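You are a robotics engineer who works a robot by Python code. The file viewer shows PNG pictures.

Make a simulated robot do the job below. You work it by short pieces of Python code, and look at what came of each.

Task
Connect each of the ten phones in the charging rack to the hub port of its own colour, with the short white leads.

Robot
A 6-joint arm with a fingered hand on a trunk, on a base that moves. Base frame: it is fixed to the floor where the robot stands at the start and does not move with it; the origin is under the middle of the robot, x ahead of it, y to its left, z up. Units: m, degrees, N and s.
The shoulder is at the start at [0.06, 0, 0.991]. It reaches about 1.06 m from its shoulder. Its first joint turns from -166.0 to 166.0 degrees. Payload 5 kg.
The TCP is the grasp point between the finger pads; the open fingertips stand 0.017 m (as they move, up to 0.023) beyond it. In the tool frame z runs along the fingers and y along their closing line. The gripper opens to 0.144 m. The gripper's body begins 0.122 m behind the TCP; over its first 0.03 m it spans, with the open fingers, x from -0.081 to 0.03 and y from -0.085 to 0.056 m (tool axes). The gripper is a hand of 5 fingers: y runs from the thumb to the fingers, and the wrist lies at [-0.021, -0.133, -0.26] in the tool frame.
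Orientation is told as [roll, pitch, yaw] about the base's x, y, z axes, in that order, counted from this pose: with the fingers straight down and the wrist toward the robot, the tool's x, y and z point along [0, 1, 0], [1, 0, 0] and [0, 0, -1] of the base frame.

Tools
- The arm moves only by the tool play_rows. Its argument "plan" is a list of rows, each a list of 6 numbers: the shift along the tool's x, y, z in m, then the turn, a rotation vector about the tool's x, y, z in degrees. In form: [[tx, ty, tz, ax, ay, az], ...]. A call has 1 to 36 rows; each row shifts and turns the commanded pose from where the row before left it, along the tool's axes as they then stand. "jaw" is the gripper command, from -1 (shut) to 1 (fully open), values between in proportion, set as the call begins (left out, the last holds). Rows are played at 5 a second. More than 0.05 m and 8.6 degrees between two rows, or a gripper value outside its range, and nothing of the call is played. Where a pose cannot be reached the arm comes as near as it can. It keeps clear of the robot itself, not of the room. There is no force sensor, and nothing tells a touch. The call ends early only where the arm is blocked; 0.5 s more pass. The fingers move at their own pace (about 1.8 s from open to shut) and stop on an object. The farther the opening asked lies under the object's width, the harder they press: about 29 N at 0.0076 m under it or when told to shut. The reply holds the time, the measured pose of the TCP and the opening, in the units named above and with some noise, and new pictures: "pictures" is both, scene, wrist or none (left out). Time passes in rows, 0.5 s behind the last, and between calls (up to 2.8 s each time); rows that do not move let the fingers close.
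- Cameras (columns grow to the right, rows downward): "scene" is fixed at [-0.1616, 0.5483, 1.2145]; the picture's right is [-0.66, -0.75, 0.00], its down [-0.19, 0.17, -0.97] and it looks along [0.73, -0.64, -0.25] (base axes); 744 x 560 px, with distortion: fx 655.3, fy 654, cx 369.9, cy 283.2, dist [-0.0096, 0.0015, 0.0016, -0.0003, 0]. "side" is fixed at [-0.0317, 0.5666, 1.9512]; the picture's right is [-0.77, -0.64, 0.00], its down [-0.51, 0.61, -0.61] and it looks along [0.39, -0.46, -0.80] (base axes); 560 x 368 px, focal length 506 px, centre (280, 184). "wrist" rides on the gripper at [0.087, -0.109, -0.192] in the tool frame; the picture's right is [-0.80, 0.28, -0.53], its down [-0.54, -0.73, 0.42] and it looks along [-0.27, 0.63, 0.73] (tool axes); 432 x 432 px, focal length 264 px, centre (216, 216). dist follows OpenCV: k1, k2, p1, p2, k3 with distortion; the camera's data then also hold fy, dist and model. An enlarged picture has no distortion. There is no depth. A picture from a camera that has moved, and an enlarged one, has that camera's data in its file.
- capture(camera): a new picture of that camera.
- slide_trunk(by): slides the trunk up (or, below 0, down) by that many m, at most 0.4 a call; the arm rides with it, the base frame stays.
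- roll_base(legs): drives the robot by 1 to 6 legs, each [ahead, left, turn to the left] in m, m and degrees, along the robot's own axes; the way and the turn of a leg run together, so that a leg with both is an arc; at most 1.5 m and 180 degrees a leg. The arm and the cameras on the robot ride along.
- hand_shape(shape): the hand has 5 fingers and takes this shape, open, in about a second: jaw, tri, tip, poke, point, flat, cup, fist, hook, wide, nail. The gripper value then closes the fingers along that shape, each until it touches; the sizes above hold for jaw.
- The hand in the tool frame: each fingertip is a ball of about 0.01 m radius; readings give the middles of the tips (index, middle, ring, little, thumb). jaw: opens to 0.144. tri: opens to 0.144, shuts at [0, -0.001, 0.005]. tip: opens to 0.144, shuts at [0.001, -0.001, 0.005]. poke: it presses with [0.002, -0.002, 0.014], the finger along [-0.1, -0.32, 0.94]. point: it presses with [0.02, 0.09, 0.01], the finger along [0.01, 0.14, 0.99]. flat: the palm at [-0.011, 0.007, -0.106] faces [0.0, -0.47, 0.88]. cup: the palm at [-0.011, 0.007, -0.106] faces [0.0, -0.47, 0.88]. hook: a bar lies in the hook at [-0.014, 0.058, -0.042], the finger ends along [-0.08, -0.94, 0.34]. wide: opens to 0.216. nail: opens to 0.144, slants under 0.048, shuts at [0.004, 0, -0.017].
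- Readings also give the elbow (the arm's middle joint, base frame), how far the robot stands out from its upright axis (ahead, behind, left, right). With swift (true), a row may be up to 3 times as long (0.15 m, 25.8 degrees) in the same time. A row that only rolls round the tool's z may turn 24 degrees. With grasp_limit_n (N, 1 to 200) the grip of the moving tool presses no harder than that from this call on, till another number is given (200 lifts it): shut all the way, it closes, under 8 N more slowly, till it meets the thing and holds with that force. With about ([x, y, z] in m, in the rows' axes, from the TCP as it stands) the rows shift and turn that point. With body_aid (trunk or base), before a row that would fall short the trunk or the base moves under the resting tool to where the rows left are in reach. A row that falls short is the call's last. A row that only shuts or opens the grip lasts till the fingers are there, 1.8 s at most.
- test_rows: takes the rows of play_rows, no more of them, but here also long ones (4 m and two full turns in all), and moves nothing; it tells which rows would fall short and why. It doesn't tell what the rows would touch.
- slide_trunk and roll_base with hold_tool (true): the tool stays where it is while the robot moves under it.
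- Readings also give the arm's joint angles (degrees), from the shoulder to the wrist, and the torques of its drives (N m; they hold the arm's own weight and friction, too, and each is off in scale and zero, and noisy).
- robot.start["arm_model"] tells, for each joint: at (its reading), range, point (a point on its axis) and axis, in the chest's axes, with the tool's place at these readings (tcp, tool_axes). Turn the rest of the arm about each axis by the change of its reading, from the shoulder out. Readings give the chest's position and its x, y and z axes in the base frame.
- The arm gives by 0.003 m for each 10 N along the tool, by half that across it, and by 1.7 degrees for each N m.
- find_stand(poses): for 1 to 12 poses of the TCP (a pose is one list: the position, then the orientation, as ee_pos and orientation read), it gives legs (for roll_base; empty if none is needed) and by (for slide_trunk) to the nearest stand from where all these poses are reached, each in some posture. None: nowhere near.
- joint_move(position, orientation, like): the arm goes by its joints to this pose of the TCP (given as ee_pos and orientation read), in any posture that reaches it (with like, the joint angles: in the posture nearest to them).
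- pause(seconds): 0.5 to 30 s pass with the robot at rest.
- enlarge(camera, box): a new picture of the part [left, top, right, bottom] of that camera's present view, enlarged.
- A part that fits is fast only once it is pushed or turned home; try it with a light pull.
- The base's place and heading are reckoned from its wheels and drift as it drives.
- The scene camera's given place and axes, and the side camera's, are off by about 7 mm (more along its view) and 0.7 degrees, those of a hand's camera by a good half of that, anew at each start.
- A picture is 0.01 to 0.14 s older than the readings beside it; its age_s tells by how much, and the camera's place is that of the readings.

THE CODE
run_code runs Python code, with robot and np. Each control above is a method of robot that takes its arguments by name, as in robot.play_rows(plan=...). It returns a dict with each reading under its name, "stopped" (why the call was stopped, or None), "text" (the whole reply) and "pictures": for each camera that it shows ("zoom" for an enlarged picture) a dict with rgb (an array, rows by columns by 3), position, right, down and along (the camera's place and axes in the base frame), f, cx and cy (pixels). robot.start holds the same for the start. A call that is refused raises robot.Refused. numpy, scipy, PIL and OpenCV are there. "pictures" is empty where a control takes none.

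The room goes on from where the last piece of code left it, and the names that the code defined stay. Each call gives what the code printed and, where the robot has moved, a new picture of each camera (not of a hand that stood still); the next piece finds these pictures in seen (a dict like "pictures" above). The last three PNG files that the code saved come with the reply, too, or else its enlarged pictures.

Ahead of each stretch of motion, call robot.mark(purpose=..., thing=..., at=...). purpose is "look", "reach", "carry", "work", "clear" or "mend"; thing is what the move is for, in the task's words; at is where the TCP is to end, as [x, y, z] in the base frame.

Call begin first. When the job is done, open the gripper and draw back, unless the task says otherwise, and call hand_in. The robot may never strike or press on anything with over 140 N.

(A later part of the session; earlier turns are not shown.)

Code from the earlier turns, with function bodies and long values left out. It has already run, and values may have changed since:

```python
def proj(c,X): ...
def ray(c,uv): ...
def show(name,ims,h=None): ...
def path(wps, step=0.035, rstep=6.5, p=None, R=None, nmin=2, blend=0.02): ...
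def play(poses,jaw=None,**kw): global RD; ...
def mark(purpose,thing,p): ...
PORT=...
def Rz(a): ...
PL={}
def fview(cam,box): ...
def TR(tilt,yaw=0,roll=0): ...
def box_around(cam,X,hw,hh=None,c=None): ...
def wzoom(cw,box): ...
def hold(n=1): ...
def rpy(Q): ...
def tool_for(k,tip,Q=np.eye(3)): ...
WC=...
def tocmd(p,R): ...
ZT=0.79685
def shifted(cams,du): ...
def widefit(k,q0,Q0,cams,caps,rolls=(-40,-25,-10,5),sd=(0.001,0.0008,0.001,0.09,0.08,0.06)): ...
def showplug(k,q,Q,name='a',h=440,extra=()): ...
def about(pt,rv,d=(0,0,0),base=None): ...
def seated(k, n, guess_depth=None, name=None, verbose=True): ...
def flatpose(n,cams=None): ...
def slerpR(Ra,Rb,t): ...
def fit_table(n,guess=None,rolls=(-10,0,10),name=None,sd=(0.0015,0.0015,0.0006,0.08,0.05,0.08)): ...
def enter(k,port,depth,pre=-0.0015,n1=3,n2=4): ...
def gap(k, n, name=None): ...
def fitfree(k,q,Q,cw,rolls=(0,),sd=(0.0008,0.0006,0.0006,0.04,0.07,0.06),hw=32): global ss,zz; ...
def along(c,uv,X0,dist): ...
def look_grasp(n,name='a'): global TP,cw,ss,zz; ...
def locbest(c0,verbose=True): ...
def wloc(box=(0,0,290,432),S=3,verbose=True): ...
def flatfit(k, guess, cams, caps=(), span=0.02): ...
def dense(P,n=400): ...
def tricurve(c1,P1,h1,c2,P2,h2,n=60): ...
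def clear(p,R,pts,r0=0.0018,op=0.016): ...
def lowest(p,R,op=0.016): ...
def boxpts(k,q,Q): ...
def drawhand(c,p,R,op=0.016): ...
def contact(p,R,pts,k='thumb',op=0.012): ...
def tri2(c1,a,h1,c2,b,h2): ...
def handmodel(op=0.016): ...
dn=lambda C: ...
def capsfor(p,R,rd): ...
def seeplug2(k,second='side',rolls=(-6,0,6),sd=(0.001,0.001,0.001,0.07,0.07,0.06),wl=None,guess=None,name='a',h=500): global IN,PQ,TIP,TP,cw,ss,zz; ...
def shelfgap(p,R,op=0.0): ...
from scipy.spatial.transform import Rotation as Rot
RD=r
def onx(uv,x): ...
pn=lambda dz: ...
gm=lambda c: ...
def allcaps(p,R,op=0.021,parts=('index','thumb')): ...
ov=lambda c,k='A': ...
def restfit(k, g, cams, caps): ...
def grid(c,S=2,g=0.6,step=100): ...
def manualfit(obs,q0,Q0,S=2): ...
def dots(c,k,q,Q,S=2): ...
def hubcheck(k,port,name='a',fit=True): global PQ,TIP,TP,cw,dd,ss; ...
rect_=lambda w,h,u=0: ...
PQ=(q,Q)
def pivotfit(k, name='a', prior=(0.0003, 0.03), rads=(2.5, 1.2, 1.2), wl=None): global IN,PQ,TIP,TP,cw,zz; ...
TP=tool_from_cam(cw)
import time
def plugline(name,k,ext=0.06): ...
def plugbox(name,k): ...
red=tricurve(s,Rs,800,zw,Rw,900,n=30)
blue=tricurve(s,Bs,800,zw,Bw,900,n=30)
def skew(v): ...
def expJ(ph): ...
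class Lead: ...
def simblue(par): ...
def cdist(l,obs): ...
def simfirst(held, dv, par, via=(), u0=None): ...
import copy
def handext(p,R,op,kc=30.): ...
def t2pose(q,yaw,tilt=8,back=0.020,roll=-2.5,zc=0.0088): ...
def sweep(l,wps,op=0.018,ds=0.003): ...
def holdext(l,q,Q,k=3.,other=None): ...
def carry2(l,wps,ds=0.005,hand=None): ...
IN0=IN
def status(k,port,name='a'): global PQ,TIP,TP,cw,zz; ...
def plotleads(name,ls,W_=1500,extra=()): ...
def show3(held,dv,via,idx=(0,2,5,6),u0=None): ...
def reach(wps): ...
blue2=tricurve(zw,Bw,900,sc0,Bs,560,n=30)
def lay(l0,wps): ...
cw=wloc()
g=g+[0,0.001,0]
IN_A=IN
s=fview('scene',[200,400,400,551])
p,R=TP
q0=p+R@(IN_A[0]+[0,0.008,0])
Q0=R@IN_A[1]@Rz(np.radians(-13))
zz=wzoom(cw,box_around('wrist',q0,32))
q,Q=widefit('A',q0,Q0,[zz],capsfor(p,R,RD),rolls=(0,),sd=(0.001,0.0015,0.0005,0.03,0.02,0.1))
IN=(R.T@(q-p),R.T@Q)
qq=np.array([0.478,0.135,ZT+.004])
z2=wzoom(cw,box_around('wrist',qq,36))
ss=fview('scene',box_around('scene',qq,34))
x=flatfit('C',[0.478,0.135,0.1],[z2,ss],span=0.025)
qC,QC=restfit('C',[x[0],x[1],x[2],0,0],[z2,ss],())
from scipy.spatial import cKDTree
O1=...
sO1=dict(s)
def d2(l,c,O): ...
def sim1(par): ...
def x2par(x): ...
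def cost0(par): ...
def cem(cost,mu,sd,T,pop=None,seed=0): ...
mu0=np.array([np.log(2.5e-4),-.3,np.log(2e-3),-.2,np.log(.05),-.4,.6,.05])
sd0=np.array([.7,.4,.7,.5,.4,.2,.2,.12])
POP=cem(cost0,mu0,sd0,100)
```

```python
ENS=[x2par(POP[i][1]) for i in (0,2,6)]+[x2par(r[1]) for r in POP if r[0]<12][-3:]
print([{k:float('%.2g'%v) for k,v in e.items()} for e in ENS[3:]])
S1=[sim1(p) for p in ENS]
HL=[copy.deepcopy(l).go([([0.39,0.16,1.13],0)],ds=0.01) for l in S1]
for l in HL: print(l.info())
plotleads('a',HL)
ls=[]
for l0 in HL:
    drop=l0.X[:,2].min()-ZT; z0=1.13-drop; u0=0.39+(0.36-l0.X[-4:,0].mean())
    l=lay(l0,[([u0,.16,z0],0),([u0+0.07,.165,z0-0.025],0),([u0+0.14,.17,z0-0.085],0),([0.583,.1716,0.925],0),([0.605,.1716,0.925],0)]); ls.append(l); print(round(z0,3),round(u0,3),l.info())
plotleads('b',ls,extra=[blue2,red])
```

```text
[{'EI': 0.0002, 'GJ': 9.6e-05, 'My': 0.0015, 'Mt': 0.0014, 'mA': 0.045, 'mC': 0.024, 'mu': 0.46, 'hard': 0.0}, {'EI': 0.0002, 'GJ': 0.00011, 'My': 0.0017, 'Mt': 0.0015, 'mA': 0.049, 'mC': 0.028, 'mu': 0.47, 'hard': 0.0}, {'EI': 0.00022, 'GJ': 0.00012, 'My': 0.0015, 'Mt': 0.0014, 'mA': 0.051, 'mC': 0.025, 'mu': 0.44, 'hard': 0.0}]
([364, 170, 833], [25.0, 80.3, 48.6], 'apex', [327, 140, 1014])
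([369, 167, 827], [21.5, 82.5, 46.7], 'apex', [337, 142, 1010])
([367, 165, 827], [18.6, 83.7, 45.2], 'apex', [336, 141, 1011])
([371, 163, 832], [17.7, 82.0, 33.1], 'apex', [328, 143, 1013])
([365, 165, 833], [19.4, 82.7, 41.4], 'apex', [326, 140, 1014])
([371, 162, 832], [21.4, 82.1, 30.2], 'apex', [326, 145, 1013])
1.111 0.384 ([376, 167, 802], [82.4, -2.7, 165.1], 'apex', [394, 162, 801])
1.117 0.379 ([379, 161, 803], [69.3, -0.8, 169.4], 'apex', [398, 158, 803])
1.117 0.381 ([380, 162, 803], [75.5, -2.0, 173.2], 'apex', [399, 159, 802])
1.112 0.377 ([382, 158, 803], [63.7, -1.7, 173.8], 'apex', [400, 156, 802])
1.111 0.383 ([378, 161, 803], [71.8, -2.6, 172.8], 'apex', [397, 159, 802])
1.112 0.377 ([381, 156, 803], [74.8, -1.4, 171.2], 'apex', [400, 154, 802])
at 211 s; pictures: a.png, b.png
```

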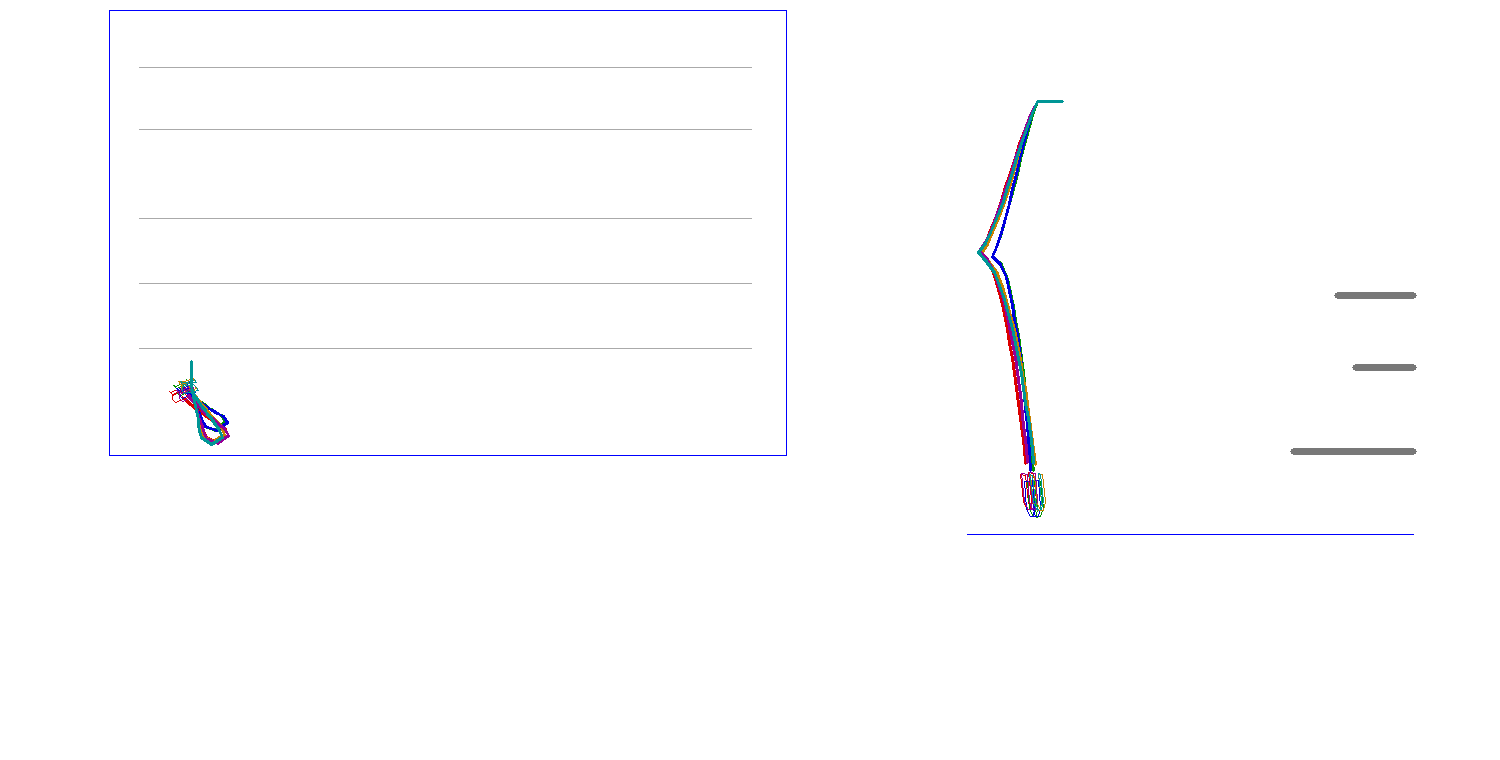

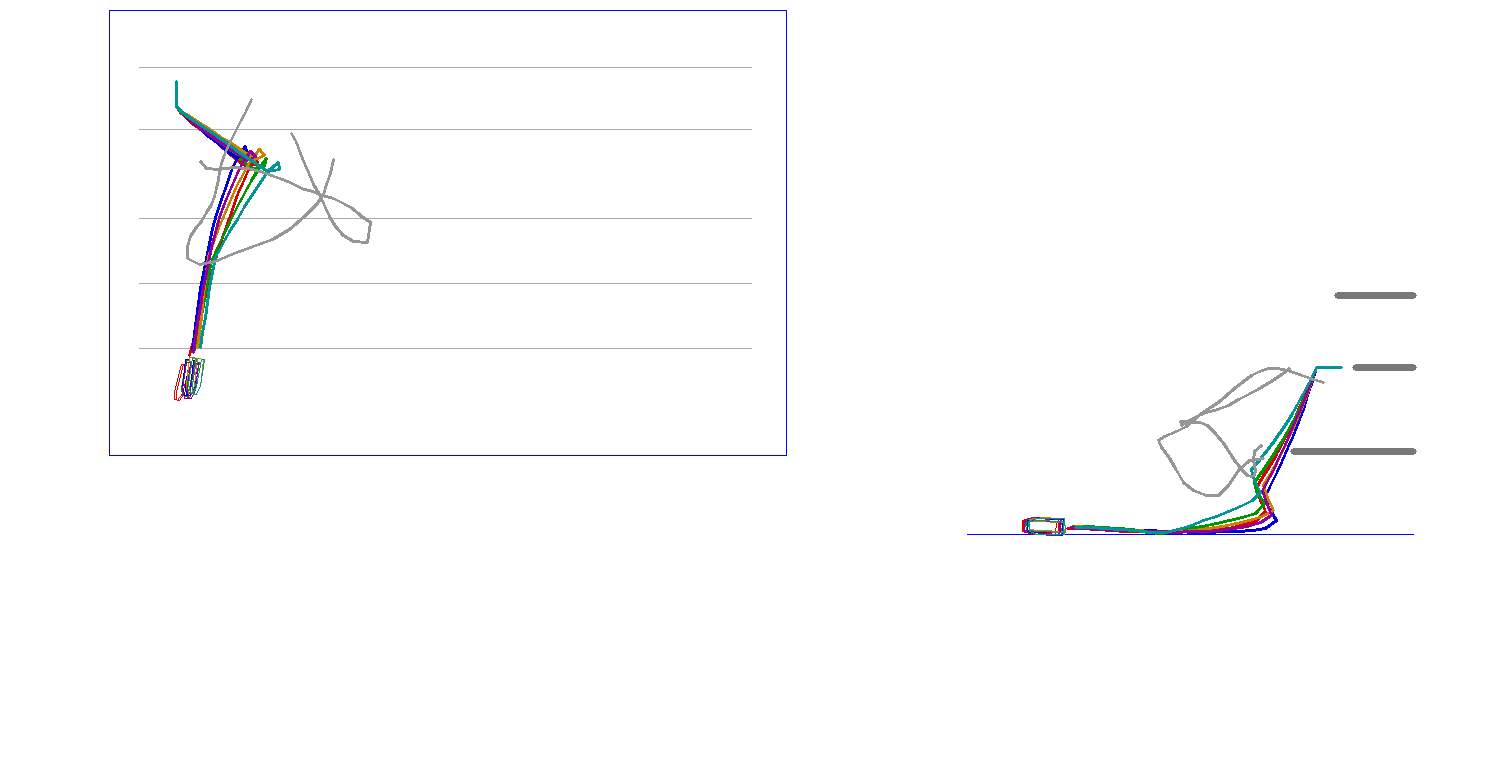

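```python
HM=handmodel(0.012); HP=np.concatenate([P[::3] for P,r in HM.values()]); HR=np.concatenate([r[::3] for P,r in HM.values()])
def shadow(g,R,pts):
    # how far cable points reach into the space the hand sweeps on its way down (m)
    X=g+HP@R.T; d=pts[:,None]-X[None]; dz=np.minimum(d[...,2],0); dist=np.sqrt(d[...,0]**2+d[...,1]**2+dz**2)
    return (HR+0.002-dist).max(1)
def endcost(l,foreign=(),flat=(),verbose=False):
    ax=l.fQ[:,0]; yaw=np.degrees(np.arctan2(ax[1],ax[0])); yaw=yaw+360 if yaw<-130 else yaw
    pitch=np.degrees(np.arcsin(-ax[2])); roll=(rpy(l.fQ)[0]+90)%180-90
    g,R=t2pose(l.fq,np.clip(yaw,-90,185),8); c={}
    c['roll']=(roll/20)**2; c['pitch']=(max(abs(pitch)-4,0)/5)**2; c['yaw']=(max(-85-yaw,yaw-180,0)/10)**2+(abs(yaw)/200)**2
    m=min(l.fq[0]-.335,0.205-l.fq[1],l.fq[1]+.28,g[0]-.34,0.20-g[1],g[1]+.275); c['edge']=(min(m,0)/.008)**2
    own=dense(l.xs[:-3],60); own=own[own[:,2]>ZT+0.007]; c['own']=(max(shadow(g,R,own).max()+0.006,0)/.006)**2 if len(own) else 0
    c['for']=sum((max(shadow(g,R,P).max(),0)/.02)**2 for P in foreign)
    c['flat']=sum((max(0.022-np.linalg.norm(P[:,None,:2]-np.array([g[:2]+R[:2,1]*.012,g[:2]-R[:2,1]*.012,l.fq[:2]])[None],axis=2).min(),0)/.005)**2 for P in flat)
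    c['rack']=(max((g+HP@R.T)[:,0].max()+0.015-0.54,(g+R@WC['p'])[0]+0.03-0.6,0)/.008)**2
    if verbose: print(l.info(),{k:round(float(v),1) for k,v in c.items()})
    return sum(c.values())
def x2via(x): return [(x[i:i+3],float(x[i+3])) for i in range(0,len(x),4)]
def runvia(l0,x,P,ds=0.012,ext=None): return copy.deepcopy(l0).go(x2via(x)+[(P-[0.035,0,0],0),(P,0)],ds=ds,dr=6,ext=ext)
def plen(q0,x,P):
    W=np.array([q0]+[v[0] for v in x2via(x)]+[P]); Y=np.array([0]+[v[1] for v in x2via(x)]+[0])
    return np.sum(np.maximum(np.linalg.norm(np.diff(W,axis=0),axis=1),np.abs(np.diff(Y))*0.004))
def search(f,seeds,sd,lo,hi,T,pop=None,seed=0,nshow=8):
    rs=np.random.RandomState(seed); pop=pop or []; t=time.time(); n0=len(pop)
    while time.time()-t<T:
        if len(pop)<8*len(seeds) : x=np.array(seeds[len(pop)%len(seeds)],float)+sd*rs.randn(len(sd))*(len(pop)>=len(seeds))
        else:
            pop.sort(key=lambda r:r[0]); x=pop[min(int(rs.exponential(4)),len(pop)-1)][1]+sd*rs.randn(len(sd))*rs.choice([.25,.5])
        x=np.clip(x,lo,hi); pop.append((f(x),x))
    pop.sort(key=lambda r:r[0]); print(len(pop))
    for c,x in pop[:nshow]: print(round(c,1),[(np.round(v[0]*1e3).astype(int).tolist(),round(v[1])) for v in x2via(x)])
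    return pop
def flatlead(i):
    a,c=PL['A%d'%i],PL['C%d'%i]
    return np.array([[x,p[1],ZT] for p,e in ((a,.02),(c,.017)) for x in np.arange(a[0]-.145,p[0]+e,.006)])
PH=PORT['Horange']-[0.011,0,0]
def f1(x): 
    l=runvia(S1[0],x,PH); return endcost(l,[blue2,red],[flatlead(3)])+plen(S1[0].q,x,PH)*4
lo=np.array([.25,-.1,.86,-40]*2); hi=np.array([.56,.36,1.15,100]*2); sd=np.array([.04,.05,.04,25]*2)
seeds=[[.38,.16,1.11,0,.50,.17,1.05,0],[.36,.20,1.08,30,.46,.25,1.0,0],[.34,.2,1.05,0,.40,.02,.95,0],[.32,.05,1.0,0,.42,.30,.95,0],[.33,.1,.9,0,.4,.32,.9,0]]
P1=search(f1,seeds,sd,lo,hi,150)
ls=[runvia(S1[0],x,PH) for c,x in P1[:6]]
for l in ls: endcost(l,[blue2,red],[flatlead(3)],True)
plotleads('a',ls,extra=[blue2,red])
```

```text
244
3.9 [([269, 228, 1052], -5), ([525, 349, 999], -21)]
4.0 [([298, 224, 1069], -10), ([518, 335, 1009], -13)]
4.0 [([278, 250, 1049], -3), ([500, 354, 1002], -26)]
4.0 [([277, 231, 1054], -5), ([505, 351, 1002], -23)]
4.1 [([297, 224, 1069], -4), ([514, 341, 1015], -9)]
4.1 [([265, 236, 1052], -4), ([504, 360, 994], -25)]
4.1 [([261, 226, 1055], -4), ([520, 360, 982], -17)]
4.1 [([263, 241, 1048], -1), ([492, 360, 996], -40)]
([377, 199, 800], [-3.8, -0.8, -177.0], 'apex', [396, 200, 800]) {'roll': 0.0, 'pitch': 0.0, 'yaw': 0.9, 'edge': 0.1, 'own': 0.0, 'for': 0.0, 'flat': 0.0, 'rack': 0.0}
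([378, 197, 800], [-7.0, -0.8, -174.7], 'apex', [397, 199, 800]) {'roll': 0.1, 'pitch': 0.0, 'yaw': 1.1, 'edge': 0.0, 'own': 0.0, 'for': 0.0, 'flat': 0.0, 'rack': 0.0}
([378, 197, 801], [-8.1, -0.2, -175.4], 'apex', [397, 198, 800]) {'roll': 0.2, 'pitch': 0.0, 'yaw': 1.1, 'edge': 0.0, 'own': 0.0, 'for': 0.0, 'flat': 0.0, 'rack': 0.0}
([377, 194, 800], [-6.2, -0.5, -174.9], 'apex', [396, 195, 800]) {'roll': 0.1, 'pitch': 0.0, 'yaw': 1.1, 'edge': 0.0, 'own': 0.0, 'for': 0.0, 'flat': 0.0, 'rack': 0.0}
([377, 199, 801], [-8.2, -0.8, -175.1], 'apex', [396, 200, 800]) {'roll': 0.2, 'pitch': 0.0, 'yaw': 1.1, 'edge': 0.1, 'own': 0.0, 'for': 0.0, 'flat': 0.0, 'rack': 0.0}
([374, 202, 800], [-6.1, -0.4, -178.5], 'apex', [393, 202, 800]) {'roll': 0.1, 'pitch': 0.0, 'yaw': 0.8, 'edge': 0.2, 'own': 0.0, 'for': 0.0, 'flat': 0.0, 'rack': 0.0}
at 211 s; pictures: a.png
```

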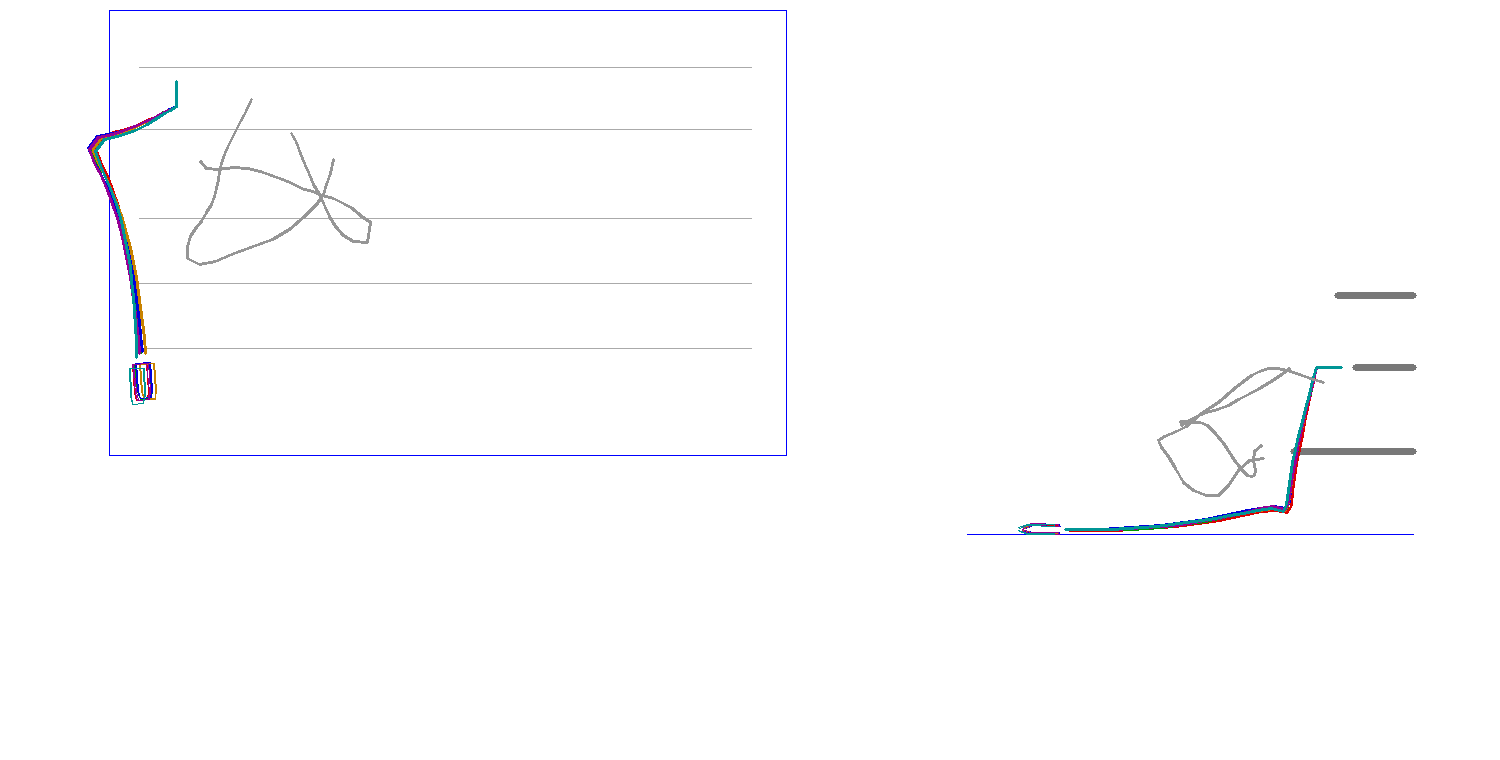

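```python
base=ENS[0]; VAR=[base,dict(base,My=3e-3,Mt=2.4e-3),dict(base,hard=5e-5,EI=2.2e-4)]
SV=[sim1(p) for p in VAR]
for p_ in VAR: print(round(cost0(p_)[0],1))
def f2(x):
    o=0
    for l0,w in zip(SV[:2],(.6,.4)):
        l=runvia(l0,x,PH); o+=w*(endcost(l,[blue2,red],[flatlead(3)])+(max(l.fq[1]-0.18,0)/0.012)**2)
    return o+plen(S1[0].q,x,PH)*4
lo=np.array([.25,-.1,.86,25,.25,-.1,.86,-40]); hi=np.array([.56,.36,1.15,60,.56,.36,1.15,60])
P2=search(f2,[[.29,.2,1.06,25,.51,.33,1.0,-10],[.30,.17,1.09,25,.50,.30,1.03,-10]],sd*.6,lo,hi,170)
ls=[runvia(l0,P2[0][1],PH) for l0 in SV+S1[1:3]]
for l in ls: endcost(l,[blue2,red],[flatlead(3)],True)
plotleads('a',ls,extra=[blue2,red])
```

```text
7.4
56.1
65.9
145
6.1 [([289, 208, 1063], 25), ([491, 354, 993], -16)]
6.1 [([277, 197, 1055], 27), ([510, 343, 998], -12)]
6.1 [([289, 197, 1062], 25), ([508, 338, 994], -8)]
6.2 [([276, 203, 1055], 25), ([505, 337, 1003], -13)]
6.3 [([290, 200, 1060], 25), ([510, 330, 1000], -10)]
6.4 [([281, 203, 1061], 27), ([508, 337, 999], -12)]
6.4 [([250, 199, 1042], 36), ([505, 314, 977], 3)]
6.4 [([250, 182, 1047], 31), ([516, 311, 982], 2)]
([377, 182, 801], [-8.6, -0.4, -170.4], 'apex', [396, 185, 800]) {'roll': 0.2, 'pitch': 0.0, 'yaw': 1.8, 'edge': 0.0, 'own': 0.0, 'for': 0.0, 'flat': 0.0, 'rack': 0.0}
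([372, 187, 803], [-32.1, 7.3, -171.2], 'apex', [391, 190, 806]) {'roll': 2.6, 'pitch': 0.4, 'yaw': 1.7, 'edge': 0.0, 'own': 0.2, 'for': 0.0, 'flat': 0.0, 'rack': 0.0}
([374, 170, 802], [-0.0, 15.0, -163.7], 'apex', [391, 175, 807]) {'roll': 0.0, 'pitch': 4.9, 'yaw': 3.6, 'edge': 0.0, 'own': 2.6, 'for': 0.0, 'flat': 0.0, 'rack': 0.0}
([388, 172, 800], [-2.7, -1.3, -165.4], 'apex', [406, 176, 800]) {'roll': 0.0, 'pitch': 0.0, 'yaw': 3.1, 'edge': 0.0, 'own': 0.0, 'for': 0.1, 'flat': 0.0, 'rack': 0.0}
([387, 181, 800], [-2.8, -1.4, -170.0], 'apex', [405, 184, 800]) {'roll': 0.0, 'pitch': 0.0, 'yaw': 1.9, 'edge': 0.0, 'own': 0.0, 'for': 0.0, 'flat': 0.0, 'rack': 0.0}
at 211 s; pictures: a.png
```

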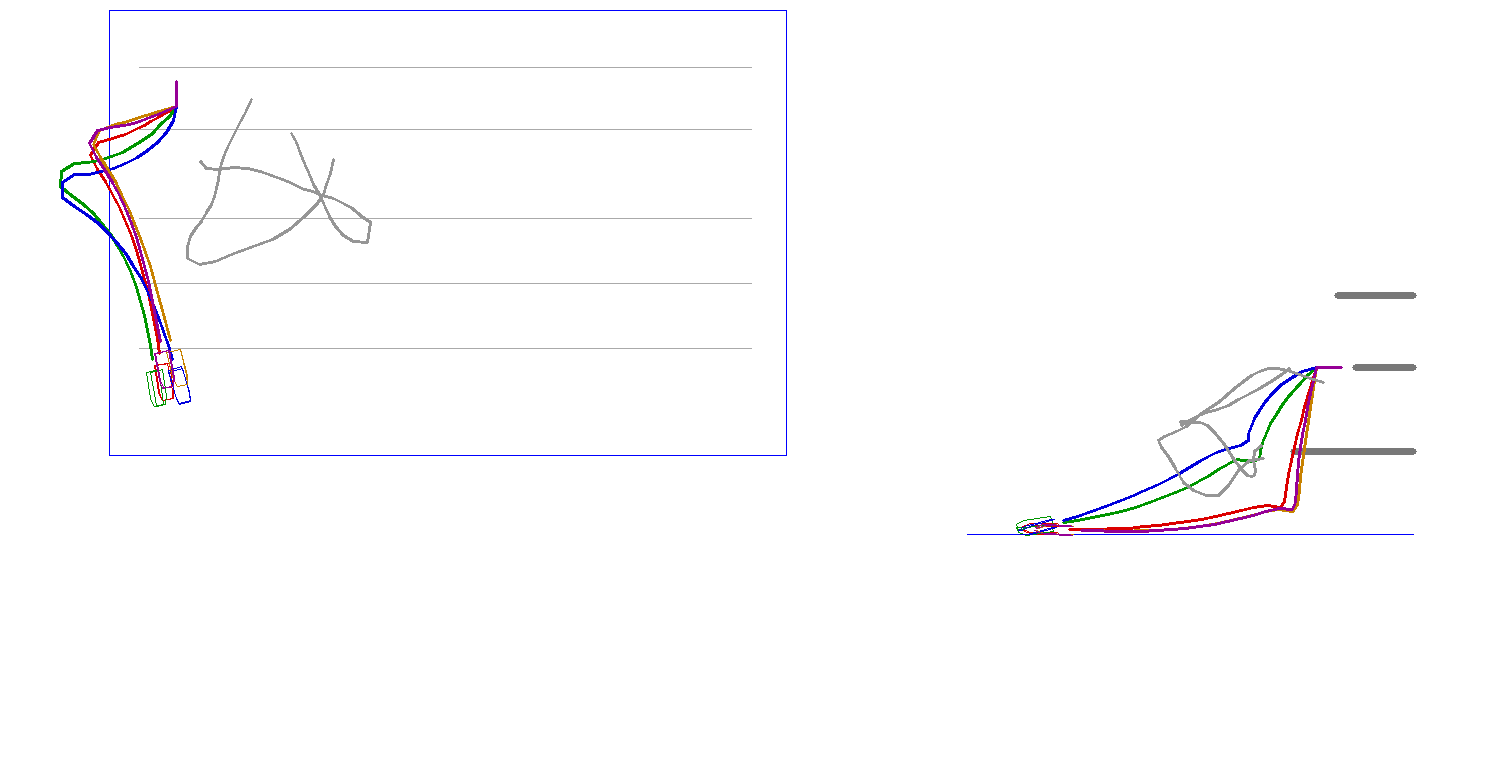

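```python
def trace(l0,wps,n=4):
    l=copy.deepcopy(l0); o=[]
    for q,y in wps:
        q0,Q0=l.q.copy(),l.Q.copy(); Q=Rz(np.radians(y))
        for t in np.arange(1,n+1)/n:
            l.go([(q0+(np.array(q)-q0)*t,slerpR(Q0,Q,t))],ds=0.012,dr=6); o.append(np.round(l.X[-4:].mean(0)*1e3).astype(int).tolist())
    return o
via=[([0.295,0.20,1.062],28),([0.505,0.335,0.998],-10),(PH-[0.035,0,0],0)]
for l0 in SV: print(trace(l0,via))
def toolat(q,yaw,Q=None):
    Q=Rz(np.radians(yaw)) if Q is None else Q; R=Q@IN[1].T; return np.array(q)-R@IN[0],R
IN=(IN[0],TR(15).T@Rot.from_euler('xyz',[1,-3,-3],degrees=True).as_matrix())
print(reach([toolat(*v) for v in via]))
for yaw in (185,195,205): print(yaw,reach([(np.array([0.45,0.17,0.95]),TR(8,yaw/2,-2.5)),(np.array([0.397,0.18,0.79]),TR(8,yaw,-2.5))]))
```

```text
[[495, 126, 799], [474, 136, 798], [432, 154, 798], [373, 178, 798], [373, 178, 797], [373, 178, 797], [372, 179, 798], [374, 180, 800], [371, 181, 799], [370, 178, 799], [366, 174, 800], [361, 175, 800]]
[[450, 133, 799], [403, 145, 799], [349, 163, 798], [279, 186, 797], [280, 186, 797], [279, 187, 798], [298, 196, 799], [357, 223, 800], [357, 222, 799], [355, 214, 799], [350, 203, 799], [347, 198, 799]]
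[[445, 134, 799], [398, 144, 799], [338, 155, 798], [280, 165, 812], [311, 190, 797], [324, 195, 797], [347, 203, 798], [394, 227, 798], [396, 223, 797], [396, 212, 797], [387, 187, 797], [367, 157, 798]]
would fall short: row 2, 3 (row 2: joint 5 at its end (1 is at the shoulder); short by 0.04 m and 6.0 degrees; another posture of the arm reaches the last pose; with body_aid the robot looks for a place from which the rows are in 
185 ok
195 ok
205 ok
at 211 s; pictures: scene, wrist, side
```

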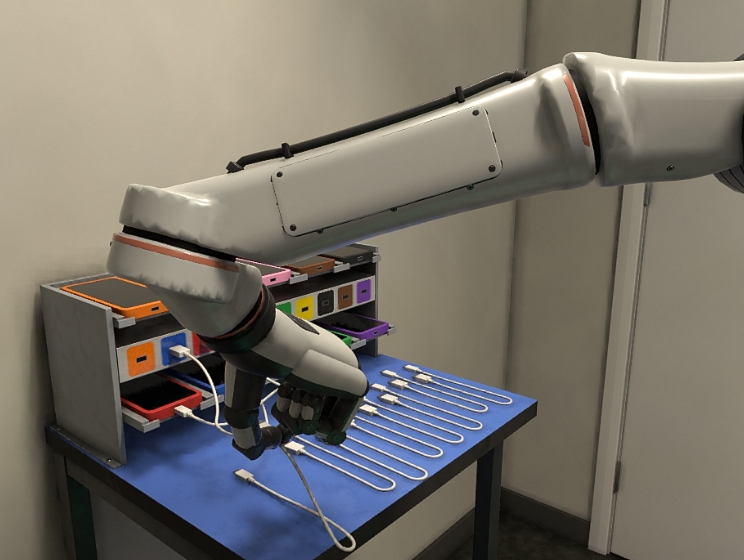

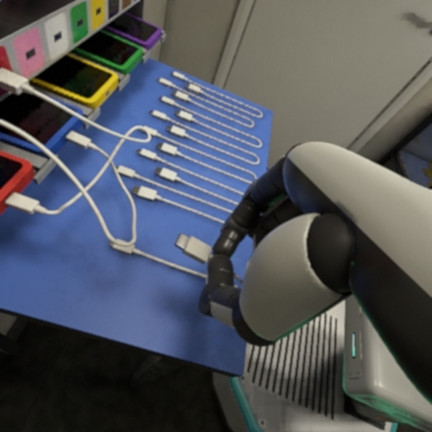

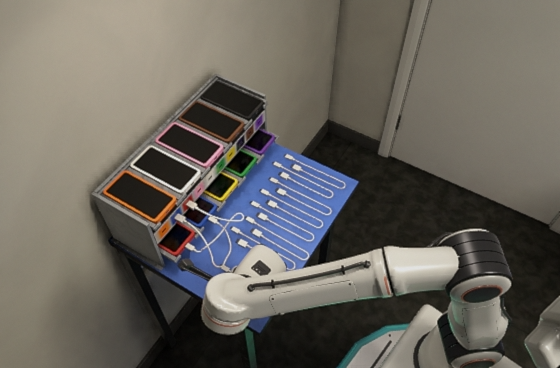

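```python
v1=(np.array([0.34,0.19,1.045]),32)
r=play(path([tocmd(*toolat(*v1))],step=0.025,rstep=5))
cw=wloc((0,0,432,330)); 
seeplug2('A','scene',wl=cw,sd=(0.001,0.0015,0.0015,0.07,0.1,0.1))
s=fview('scene',[130,260,528,560]); show('b',[grid(s,1.5)]); sO2=dict(s); qv1=PQ
d=fview('side',[140,170,400,341]); show('c',[grid(d,2)]); dO2=dict(d)
```

```text
t 213.4 stop None cmd [ 317.8  182.2 1034.1] open 0.0 tips [  4.8  14.1 -16.7   3.1  -5.4 -18.1] tq [0.86, -12.88, -0.52, -18.32, -2.77, -1.24, 0.08] chz 0.8715
loc inliers 381 d [-0.4 -0.4  0.9]
   [ 339.76  190.11 1046.87] [ 0.2 -7.1 34.5] 41.4 -0.66
   [ 339.71  190.14 1046.93] [-0.  -6.9 34.3] 41.3 -0.7
   [ 339.71  190.17 1046.97] [-0.  -6.9 34.4] 40.9 -0.69
  ref [ 339.76  190.03 1046.9 ] [ 0.1 -7.1 34.6] du -0.68 n [67, 62] med 0.21 sd [0.06 0.03 0.03 0.17 0.16 0.16]
in hand [24.16  5.79 -6.66] [  0.9 -10.   -0.2] tip [ 355.89  201.16 1049.33] tool-cmd [ 0.51 -0.17  1.17]
balls in plug frame [-20.1  -8.2   8.4] [-22.   11.3   9.4]
at 215 s; pictures: scene, wrist, side, a.png, b.png, c.png
```

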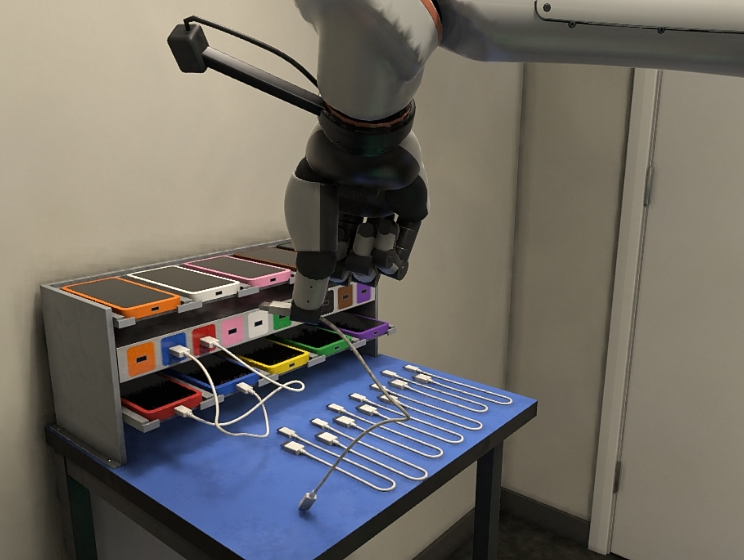

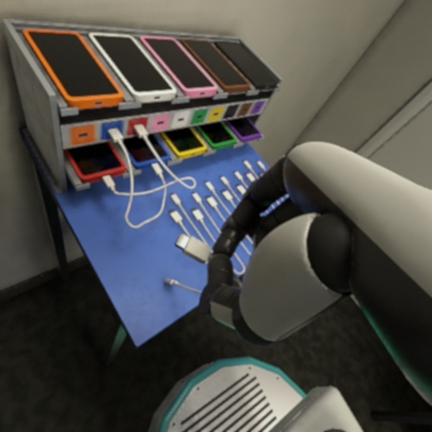

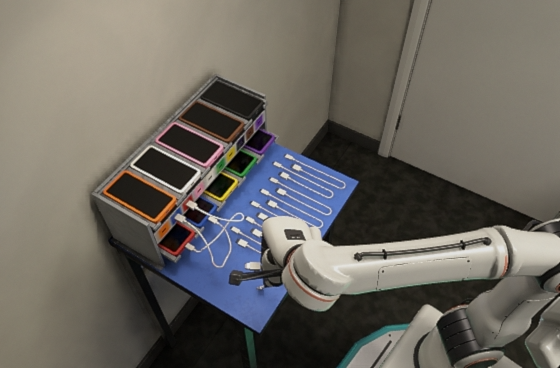

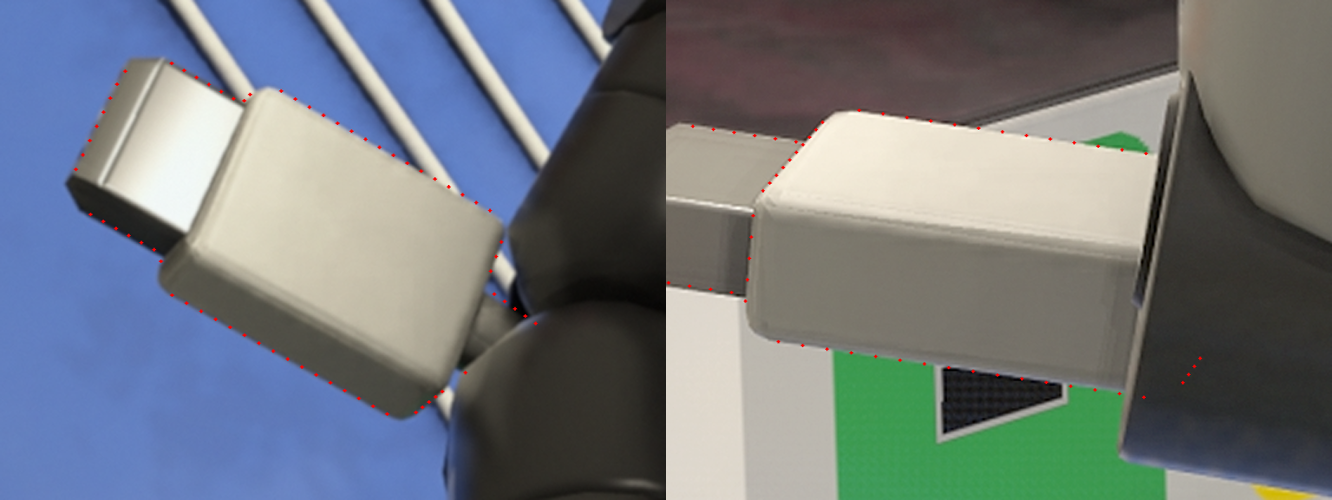

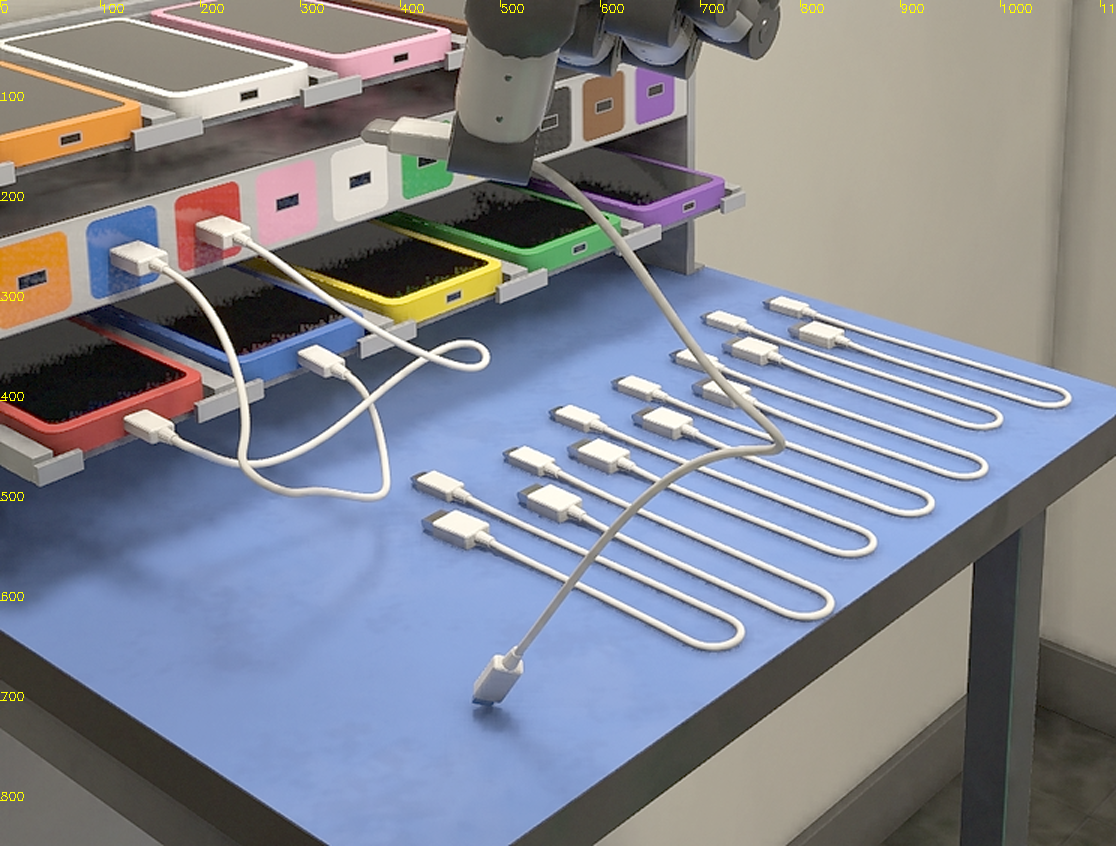

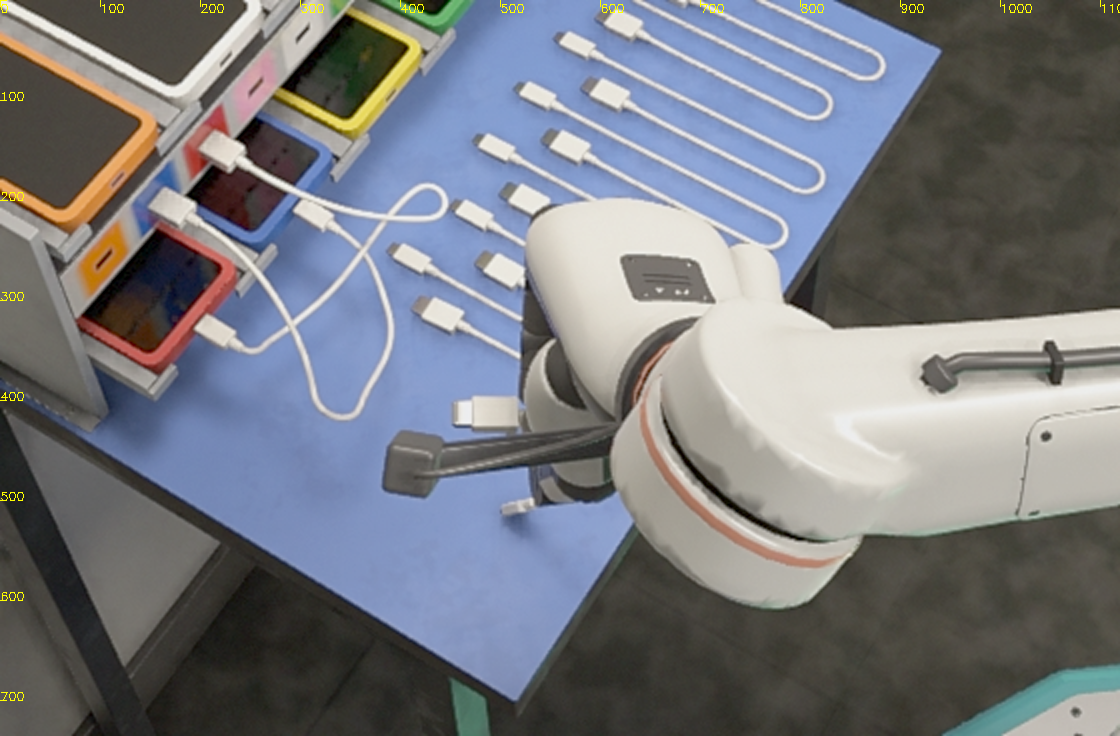

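```python
O2=dense(np.array([(540,165),(570,188),(610,235),(650,288),(700,352),(745,402),(775,432),(781,443),(770,451),(735,452),(700,462),(660,486),(620,522),(580,572),(545,617),(517,652)])/1.5,60)
def tri(c1,a,c2,b):
    r1,r2=ray(c1,np.array(a,float)),ray(c2,np.array(b,float)); A=np.c_[r1,-r2]; t=np.linalg.lstsq(A,c2['p']-c1['p'],rcond=None)[0]; X1=c1['p']+t[0]*r1; X2=c2['p']+t[1]*r2
    return (X1+X2)/2,np.linalg.norm(X1-X2)
Cc,e=tri(sO2,np.array([498,678])/1.5,dO2,np.array([519,506])/2); Ct,e2=tri(sO2,np.array([481,702])/1.5,dO2,np.array([503,512])/2); print(np.round(Cc*1e3,1),e,np.round(Ct*1e3,1),e2)
def sim2(par):
    l=sim1(par); a=(l.info(),d2(l,sO1,O1),l.fq.copy(),rpy(l.fQ)); l.go([qv1],ds=0.01,dr=5); return l,a
def cost1(par):
    l=simblue(par); e=rpy(l.fQ); sc=np.sum(((l.fq[:2]-[.5201,.0971])/.003)**2)+((e[2]-21.8)/3)**2+(cdist(l,blue)/3)**2+(e[0]/3)**2+(e[1]/2)**2
    l,(inf,c,fq,e)=sim2(par); sc+=np.sum(((fq[:2]-[.4803,.1311])/.005)**2)+((e[2]+2)/4)**2+((e[1]-.8)/2)**2+(e[0]/4)**2+(c/1.5)**2
    c2=d2(l,sO2,O2); sc+=(c2/2)**2+np.sum(((l.fq-Cc)/.006)**2)
    return sc,(l.info(),round(c,1),round(c2,1))
for p_ in VAR: print(cost1(p_))
POP=cem(cost1,POP[0][1],sd0*.6,170,seed=3)
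```

```text
[371.1 133.6 813.7] 0.00047783122828918266 [380.  135.7 800.3] 0.0014850288767570268
(np.float64(198.01095059014844), (([418, 157, 809], [-8.4, 42.3, 5.8], 'apex', [281, 131, 936]), np.float64(1.7), np.float64(21.3)))
(np.float64(131.80831652157786), (([335, 165, 813], [2.3, 65.9, 27.0], 'apex', [245, 117, 968]), np.float64(6.4), np.float64(7.3)))
(np.float64(136.92634850479942), (([331, 152, 814], [34.7, 69.2, 19.8], 'apex', [236, 125, 971]), np.float64(7.5), np.float64(8.5)))
293
16.4 {'EI': 0.00013, 'GJ': 8.1e-05, 'My': 0.0037, 'Mt': 0.0028, 'mA': 0.061, 'mC': 0.034, 'mu': 0.31, 'hard': 0.0} (([362, 142, 813], [33.3, 59.8, -1.0], 'apex', [244, 136, 958]), np.float64(2.4), np.float64(2.5))
16.7 {'EI': 0.00012, 'GJ': 7.5e-05, 'My': 0.0035, 'Mt': 0.0022, 'mA': 0.064, 'mC': 0.034, 'mu': 0.3, 'hard': 0.0} (([367, 141, 812], [31.9, 58.1, -1.9], 'apex', [245, 136, 956]), np.float64(2.7), np.float64(3.3))
17.2 {'EI': 0.00013, 'GJ': 7.4e-05, 'My': 0.0033, 'Mt': 0.0022, 'mA': 0.063, 'mC': 0.035, 'mu': 0.32, 'hard': 0.0} (([365, 142, 812], [27.7, 58.8, -1.1], 'apex', [245, 134, 957]), np.float64(2.7), np.float64(2.9))
17.9 {'EI': 0.00013, 'GJ': 7.1e-05, 'My': 0.0041, 'Mt': 0.0029, 'mA': 0.06, 'mC': 0.035, 'mu': 0.32, 'hard': 0.0} (([365, 143, 812], [25.4, 58.5, -1.1], 'apex', [246, 134, 957]), np.float64(2.8), np.float64(3.1))
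18.2 {'EI': 0.00013, 'GJ': 7.6e-05, 'My': 0.0038, 'Mt': 0.0026, 'mA': 0.063, 'mC': 0.035, 'mu': 0.26, 'hard': 0.0} (([364, 142, 813], [30.8, 59.0, -1.2], 'apex', [244, 136, 957]), np.float64(2.5), np.float64(2.7))
18.6 {'EI': 0.00013, 'GJ': 7.3e-05, 'My': 0.0036, 'Mt': 0.0024, 'mA': 0.061, 'mC': 0.036, 'mu': 0.3, 'hard': 0.0} (([362, 144, 812], [24.8, 59.8, -0.2], 'apex', [245, 133, 958]), np.float64(2.6), np.float64(2.6))
18.7 {'EI': 0.00013, 'GJ': 6.8e-05, 'My': 0.004, 'Mt': 0.0028, 'mA': 0.058, 'mC': 0.035, 'mu': 0.34, 'hard': 0.0} (([365, 144, 812], [21.0, 58.6, -0.7], 'apex', [246, 133, 957]), np.float64(2.9), np.float64(3.1))
18.8 {'EI': 0.00013, 'GJ': 7.5e-05, 'My': 0.0038, 'Mt': 0.0025, 'mA': 0.061, 'mC': 0.035, 'mu': 0.28, 'hard': 0.0} (([362, 143, 813], [28.2, 59.9, -0.4], 'apex', [244, 134, 958]), np.float64(2.5), np.float64(2.5))
at 215 s; pictures: none, as the robot has not moved
```

```python
POP=cem(cost1,POP[0][1],sd0*.6,100,pop=POP,seed=4)
for v in (0.25,0.29,0.33):
    print(v,[(yaw,reach([toolat([0.50,v,1.0],yaw),toolat(PH-[0.035,0,0],0)])[:22]) for yaw in (-10,0,10,20,35)])
```

```text
470
14.6 {'EI': 0.00013, 'GJ': 9.6e-05, 'My': 0.0035, 'Mt': 0.0023, 'mA': 0.06, 'mC': 0.035, 'mu': 0.32, 'hard': 0.0} (([365, 138, 813], [42.2, 58.9, -2.6], 'apex', [244, 139, 956]), np.float64(2.2), np.float64(3.2))
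14.6 {'EI': 0.00013, 'GJ': 9.7e-05, 'My': 0.0034, 'Mt': 0.0024, 'mA': 0.065, 'mC': 0.036, 'mu': 0.31, 'hard': 0.0} (([364, 139, 813], [41.5, 59.2, -2.4], 'apex', [243, 139, 957]), np.float64(2.2), np.float64(3.0))
14.8 {'EI': 0.00013, 'GJ': 9.4e-05, 'My': 0.0035, 'Mt': 0.0025, 'mA': 0.064, 'mC': 0.034, 'mu': 0.3, 'hard': 0.0} (([365, 139, 813], [42.4, 58.7, -2.7], 'apex', [244, 140, 956]), np.float64(2.2), np.float64(3.4))
14.9 {'EI': 0.00013, 'GJ': 9.1e-05, 'My': 0.0037, 'Mt': 0.0025, 'mA': 0.065, 'mC': 0.034, 'mu': 0.3, 'hard': 0.0} (([366, 139, 813], [41.2, 58.5, -2.6], 'apex', [244, 139, 956]), np.float64(2.3), np.float64(3.4))
15.0 {'EI': 0.00013, 'GJ': 8.9e-05, 'My': 0.0038, 'Mt': 0.0028, 'mA': 0.063, 'mC': 0.036, 'mu': 0.31, 'hard': 0.0} (([366, 139, 813], [39.6, 58.3, -2.6], 'apex', [245, 138, 956]), np.float64(2.3), np.float64(3.4))
15.0 {'EI': 0.00013, 'GJ': 9.2e-05, 'My': 0.0036, 'Mt': 0.0026, 'mA': 0.066, 'mC': 0.035, 'mu': 0.31, 'hard': 0.0} (([364, 139, 813], [40.1, 59.2, -2.2], 'apex', [244, 138, 957]), np.float64(2.2), np.float64(2.9))
15.0 {'EI': 0.00013, 'GJ': 9.5e-05, 'My': 0.0038, 'Mt': 0.0026, 'mA': 0.064, 'mC': 0.035, 'mu': 0.3, 'hard': 0.0} (([362, 139, 813], [40.9, 59.8, -2.0], 'apex', [243, 138, 957]), np.float64(2.2), np.float64(2.7))
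15.0 {'EI': 0.00012, 'GJ': 8.9e-05, 'My': 0.0034, 'Mt': 0.0025, 'mA': 0.065, 'mC': 0.033, 'mu': 0.3, 'hard': 0.0} (([365, 139, 813], [40.9, 58.7, -2.4], 'apex', [244, 139, 956]), np.float64(2.3), np.float64(3.3))
0.25 [(-10, 'would fall short: row '), (0, 'ok'), (10, 'ok'), (20, 'ok'), (35, 'ok')]
0.29 [(-10, 'would fall short: row '), (0, 'would fall short: row '), (10, 'ok'), (20, 'ok'), (35, 'ok')]
0.33 [(-10, 'would fall short: row '), (0, 'would fall short: row '), (10, 'would fall short: row '), (20, 'ok'), (35, 'ok')]
at 215 s; pictures: scene, wrist, side
```

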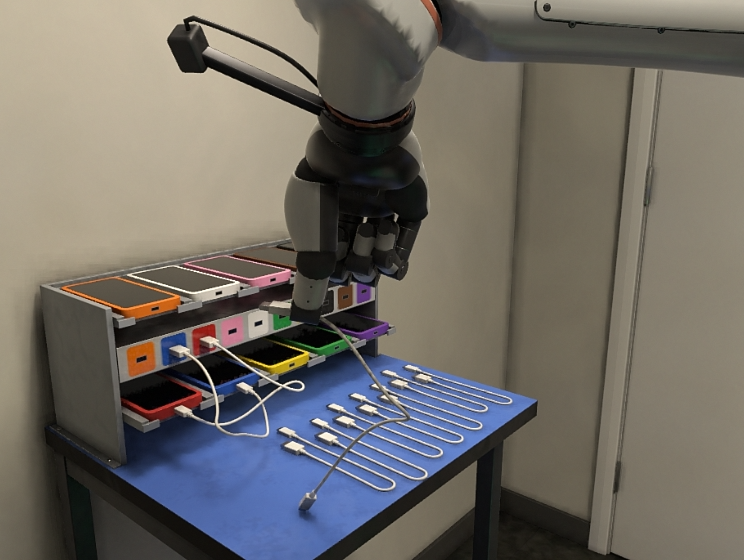

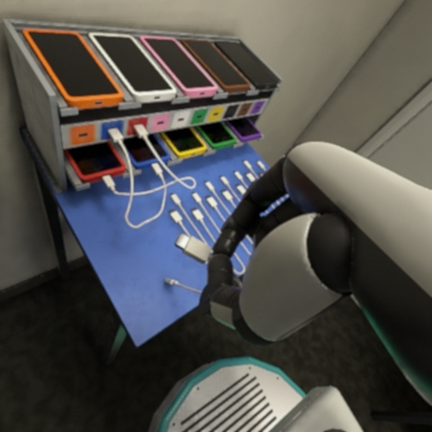

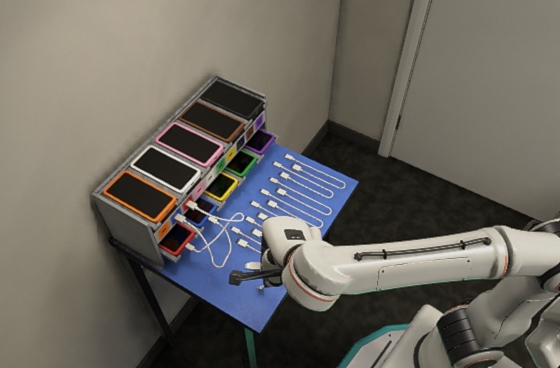

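```python
ENS=[x2par(POP[i][1]) for i in (0,3,8)]
S2=[sim2(p)[0] for p in ENS]
def runtrack(l0,wps,ds=0.012):
    l=copy.deepcopy(l0); tr=[]; st=l.step
    def step(q,Q,it=14,ext=None):
        Lead.step(l,q,Q,it,ext); tr.append(l.X.copy())
    l.step=step; l.go(wps,ds=ds,dr=6); del l.step; return l,np.array(tr)
def edgepen(tr):
    T=tr[:,-4:].mean(1); T=T[T[:,2]<ZT+0.004]
    return (min((T[:,0]-.335).min(),(0.21-T[:,1]).min(),(T[:,1]+.283).min(),0)/.008)**2 if len(T) else 0
def f3(x,l0=None,verbose=False):
    l,tr=runtrack(l0 or S2[0],x2via(x)+[(PH-[0.035,0,0],0),(PH,0)])
    c=endcost(l,[blue2,red],[flatlead(3)],verbose)+edgepen(tr)+plen(S2[0].q,x,PH)*4+sum((max((v[0][1]-0.25)*300-v[1],0)/8)**2 for v in x2via(x) if v[0][1]>.25)
    return l if verbose else c
lo=np.array([.28,-.1,.86,-40]*2); hi=np.array([.56,.36,1.15,100]*2)
seeds=[[.38,.27,1.04,20,.51,.31,1.0,20],[.40,.17,1.07,0,.50,.17,1.03,0],[.36,.05,1.02,40,.48,.0,.97,30],[.36,.28,1.0,20,.45,.34,.94,30]]
P3=search(f3,seeds,sd*.7,lo,hi,150)
ls=[f3(x,None,True) for c,x in P3[:3]]+[f3(P3[0][1],l0,True) for l0 in S2[1:]]
plotleads('a',ls,extra=[blue2,red])
```

```text
388
5.4 [([433, 220, 925], 44), ([496, 235, 1014], 21)]
5.5 [([429, 224, 966], 28), ([488, 234, 1035], 26)]
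5.6 [([455, 236, 927], 46), ([505, 191, 1025], 3)]
5.6 [([427, 219, 927], 45), ([492, 246, 1002], 24)]
5.7 [([442, 216, 925], 39), ([487, 237, 1018], 22)]
5.8 [([456, 226, 941], 57), ([500, 217, 1016], 12)]
5.8 [([469, 246, 930], 45), ([502, 206, 1021], 10)]
5.8 [([443, 244, 933], 45), ([496, 198, 1016], 6)]
([387, 153, 801], [8.9, 7.4, -167.6], 'apex', [406, 157, 804]) {'roll': 0.2, 'pitch': 0.5, 'yaw': 2.5, 'edge': 0.0, 'own': 0.2, 'for': 0.3, 'flat': 0.0, 'rack': 0.0}
([390, 149, 801], [9.7, 7.2, -166.0], 'apex', [408, 154, 804]) {'roll': 0.2, 'pitch': 0.4, 'yaw': 2.9, 'edge': 0.0, 'own': 0.2, 'for': 0.2, 'flat': 0.0, 'rack': 0.0}
([389, 152, 801], [10.4, 7.1, -167.4], 'apex', [407, 156, 804]) {'roll': 0.3, 'pitch': 0.4, 'yaw': 2.5, 'edge': 0.0, 'own': 0.2, 'for': 0.2, 'flat': 0.0, 'rack': 0.0}
([390, 151, 801], [5.3, 7.2, -166.5], 'apex', [408, 156, 803]) {'roll': 0.1, 'pitch': 0.4, 'yaw': 2.8, 'edge': 0.0, 'own': 0.2, 'for': 0.2, 'flat': 0.0, 'rack': 0.0}
([391, 142, 802], [-178.9, 14.8, -174.6], 'apex', [409, 144, 807]) {'roll': 0.0, 'pitch': 4.7, 'yaw': 1.1, 'edge': 0.0, 'own': 16.4, 'for': 0.3, 'flat': 0.0, 'rack': 0.0}
at 215 s; pictures: a.png
```

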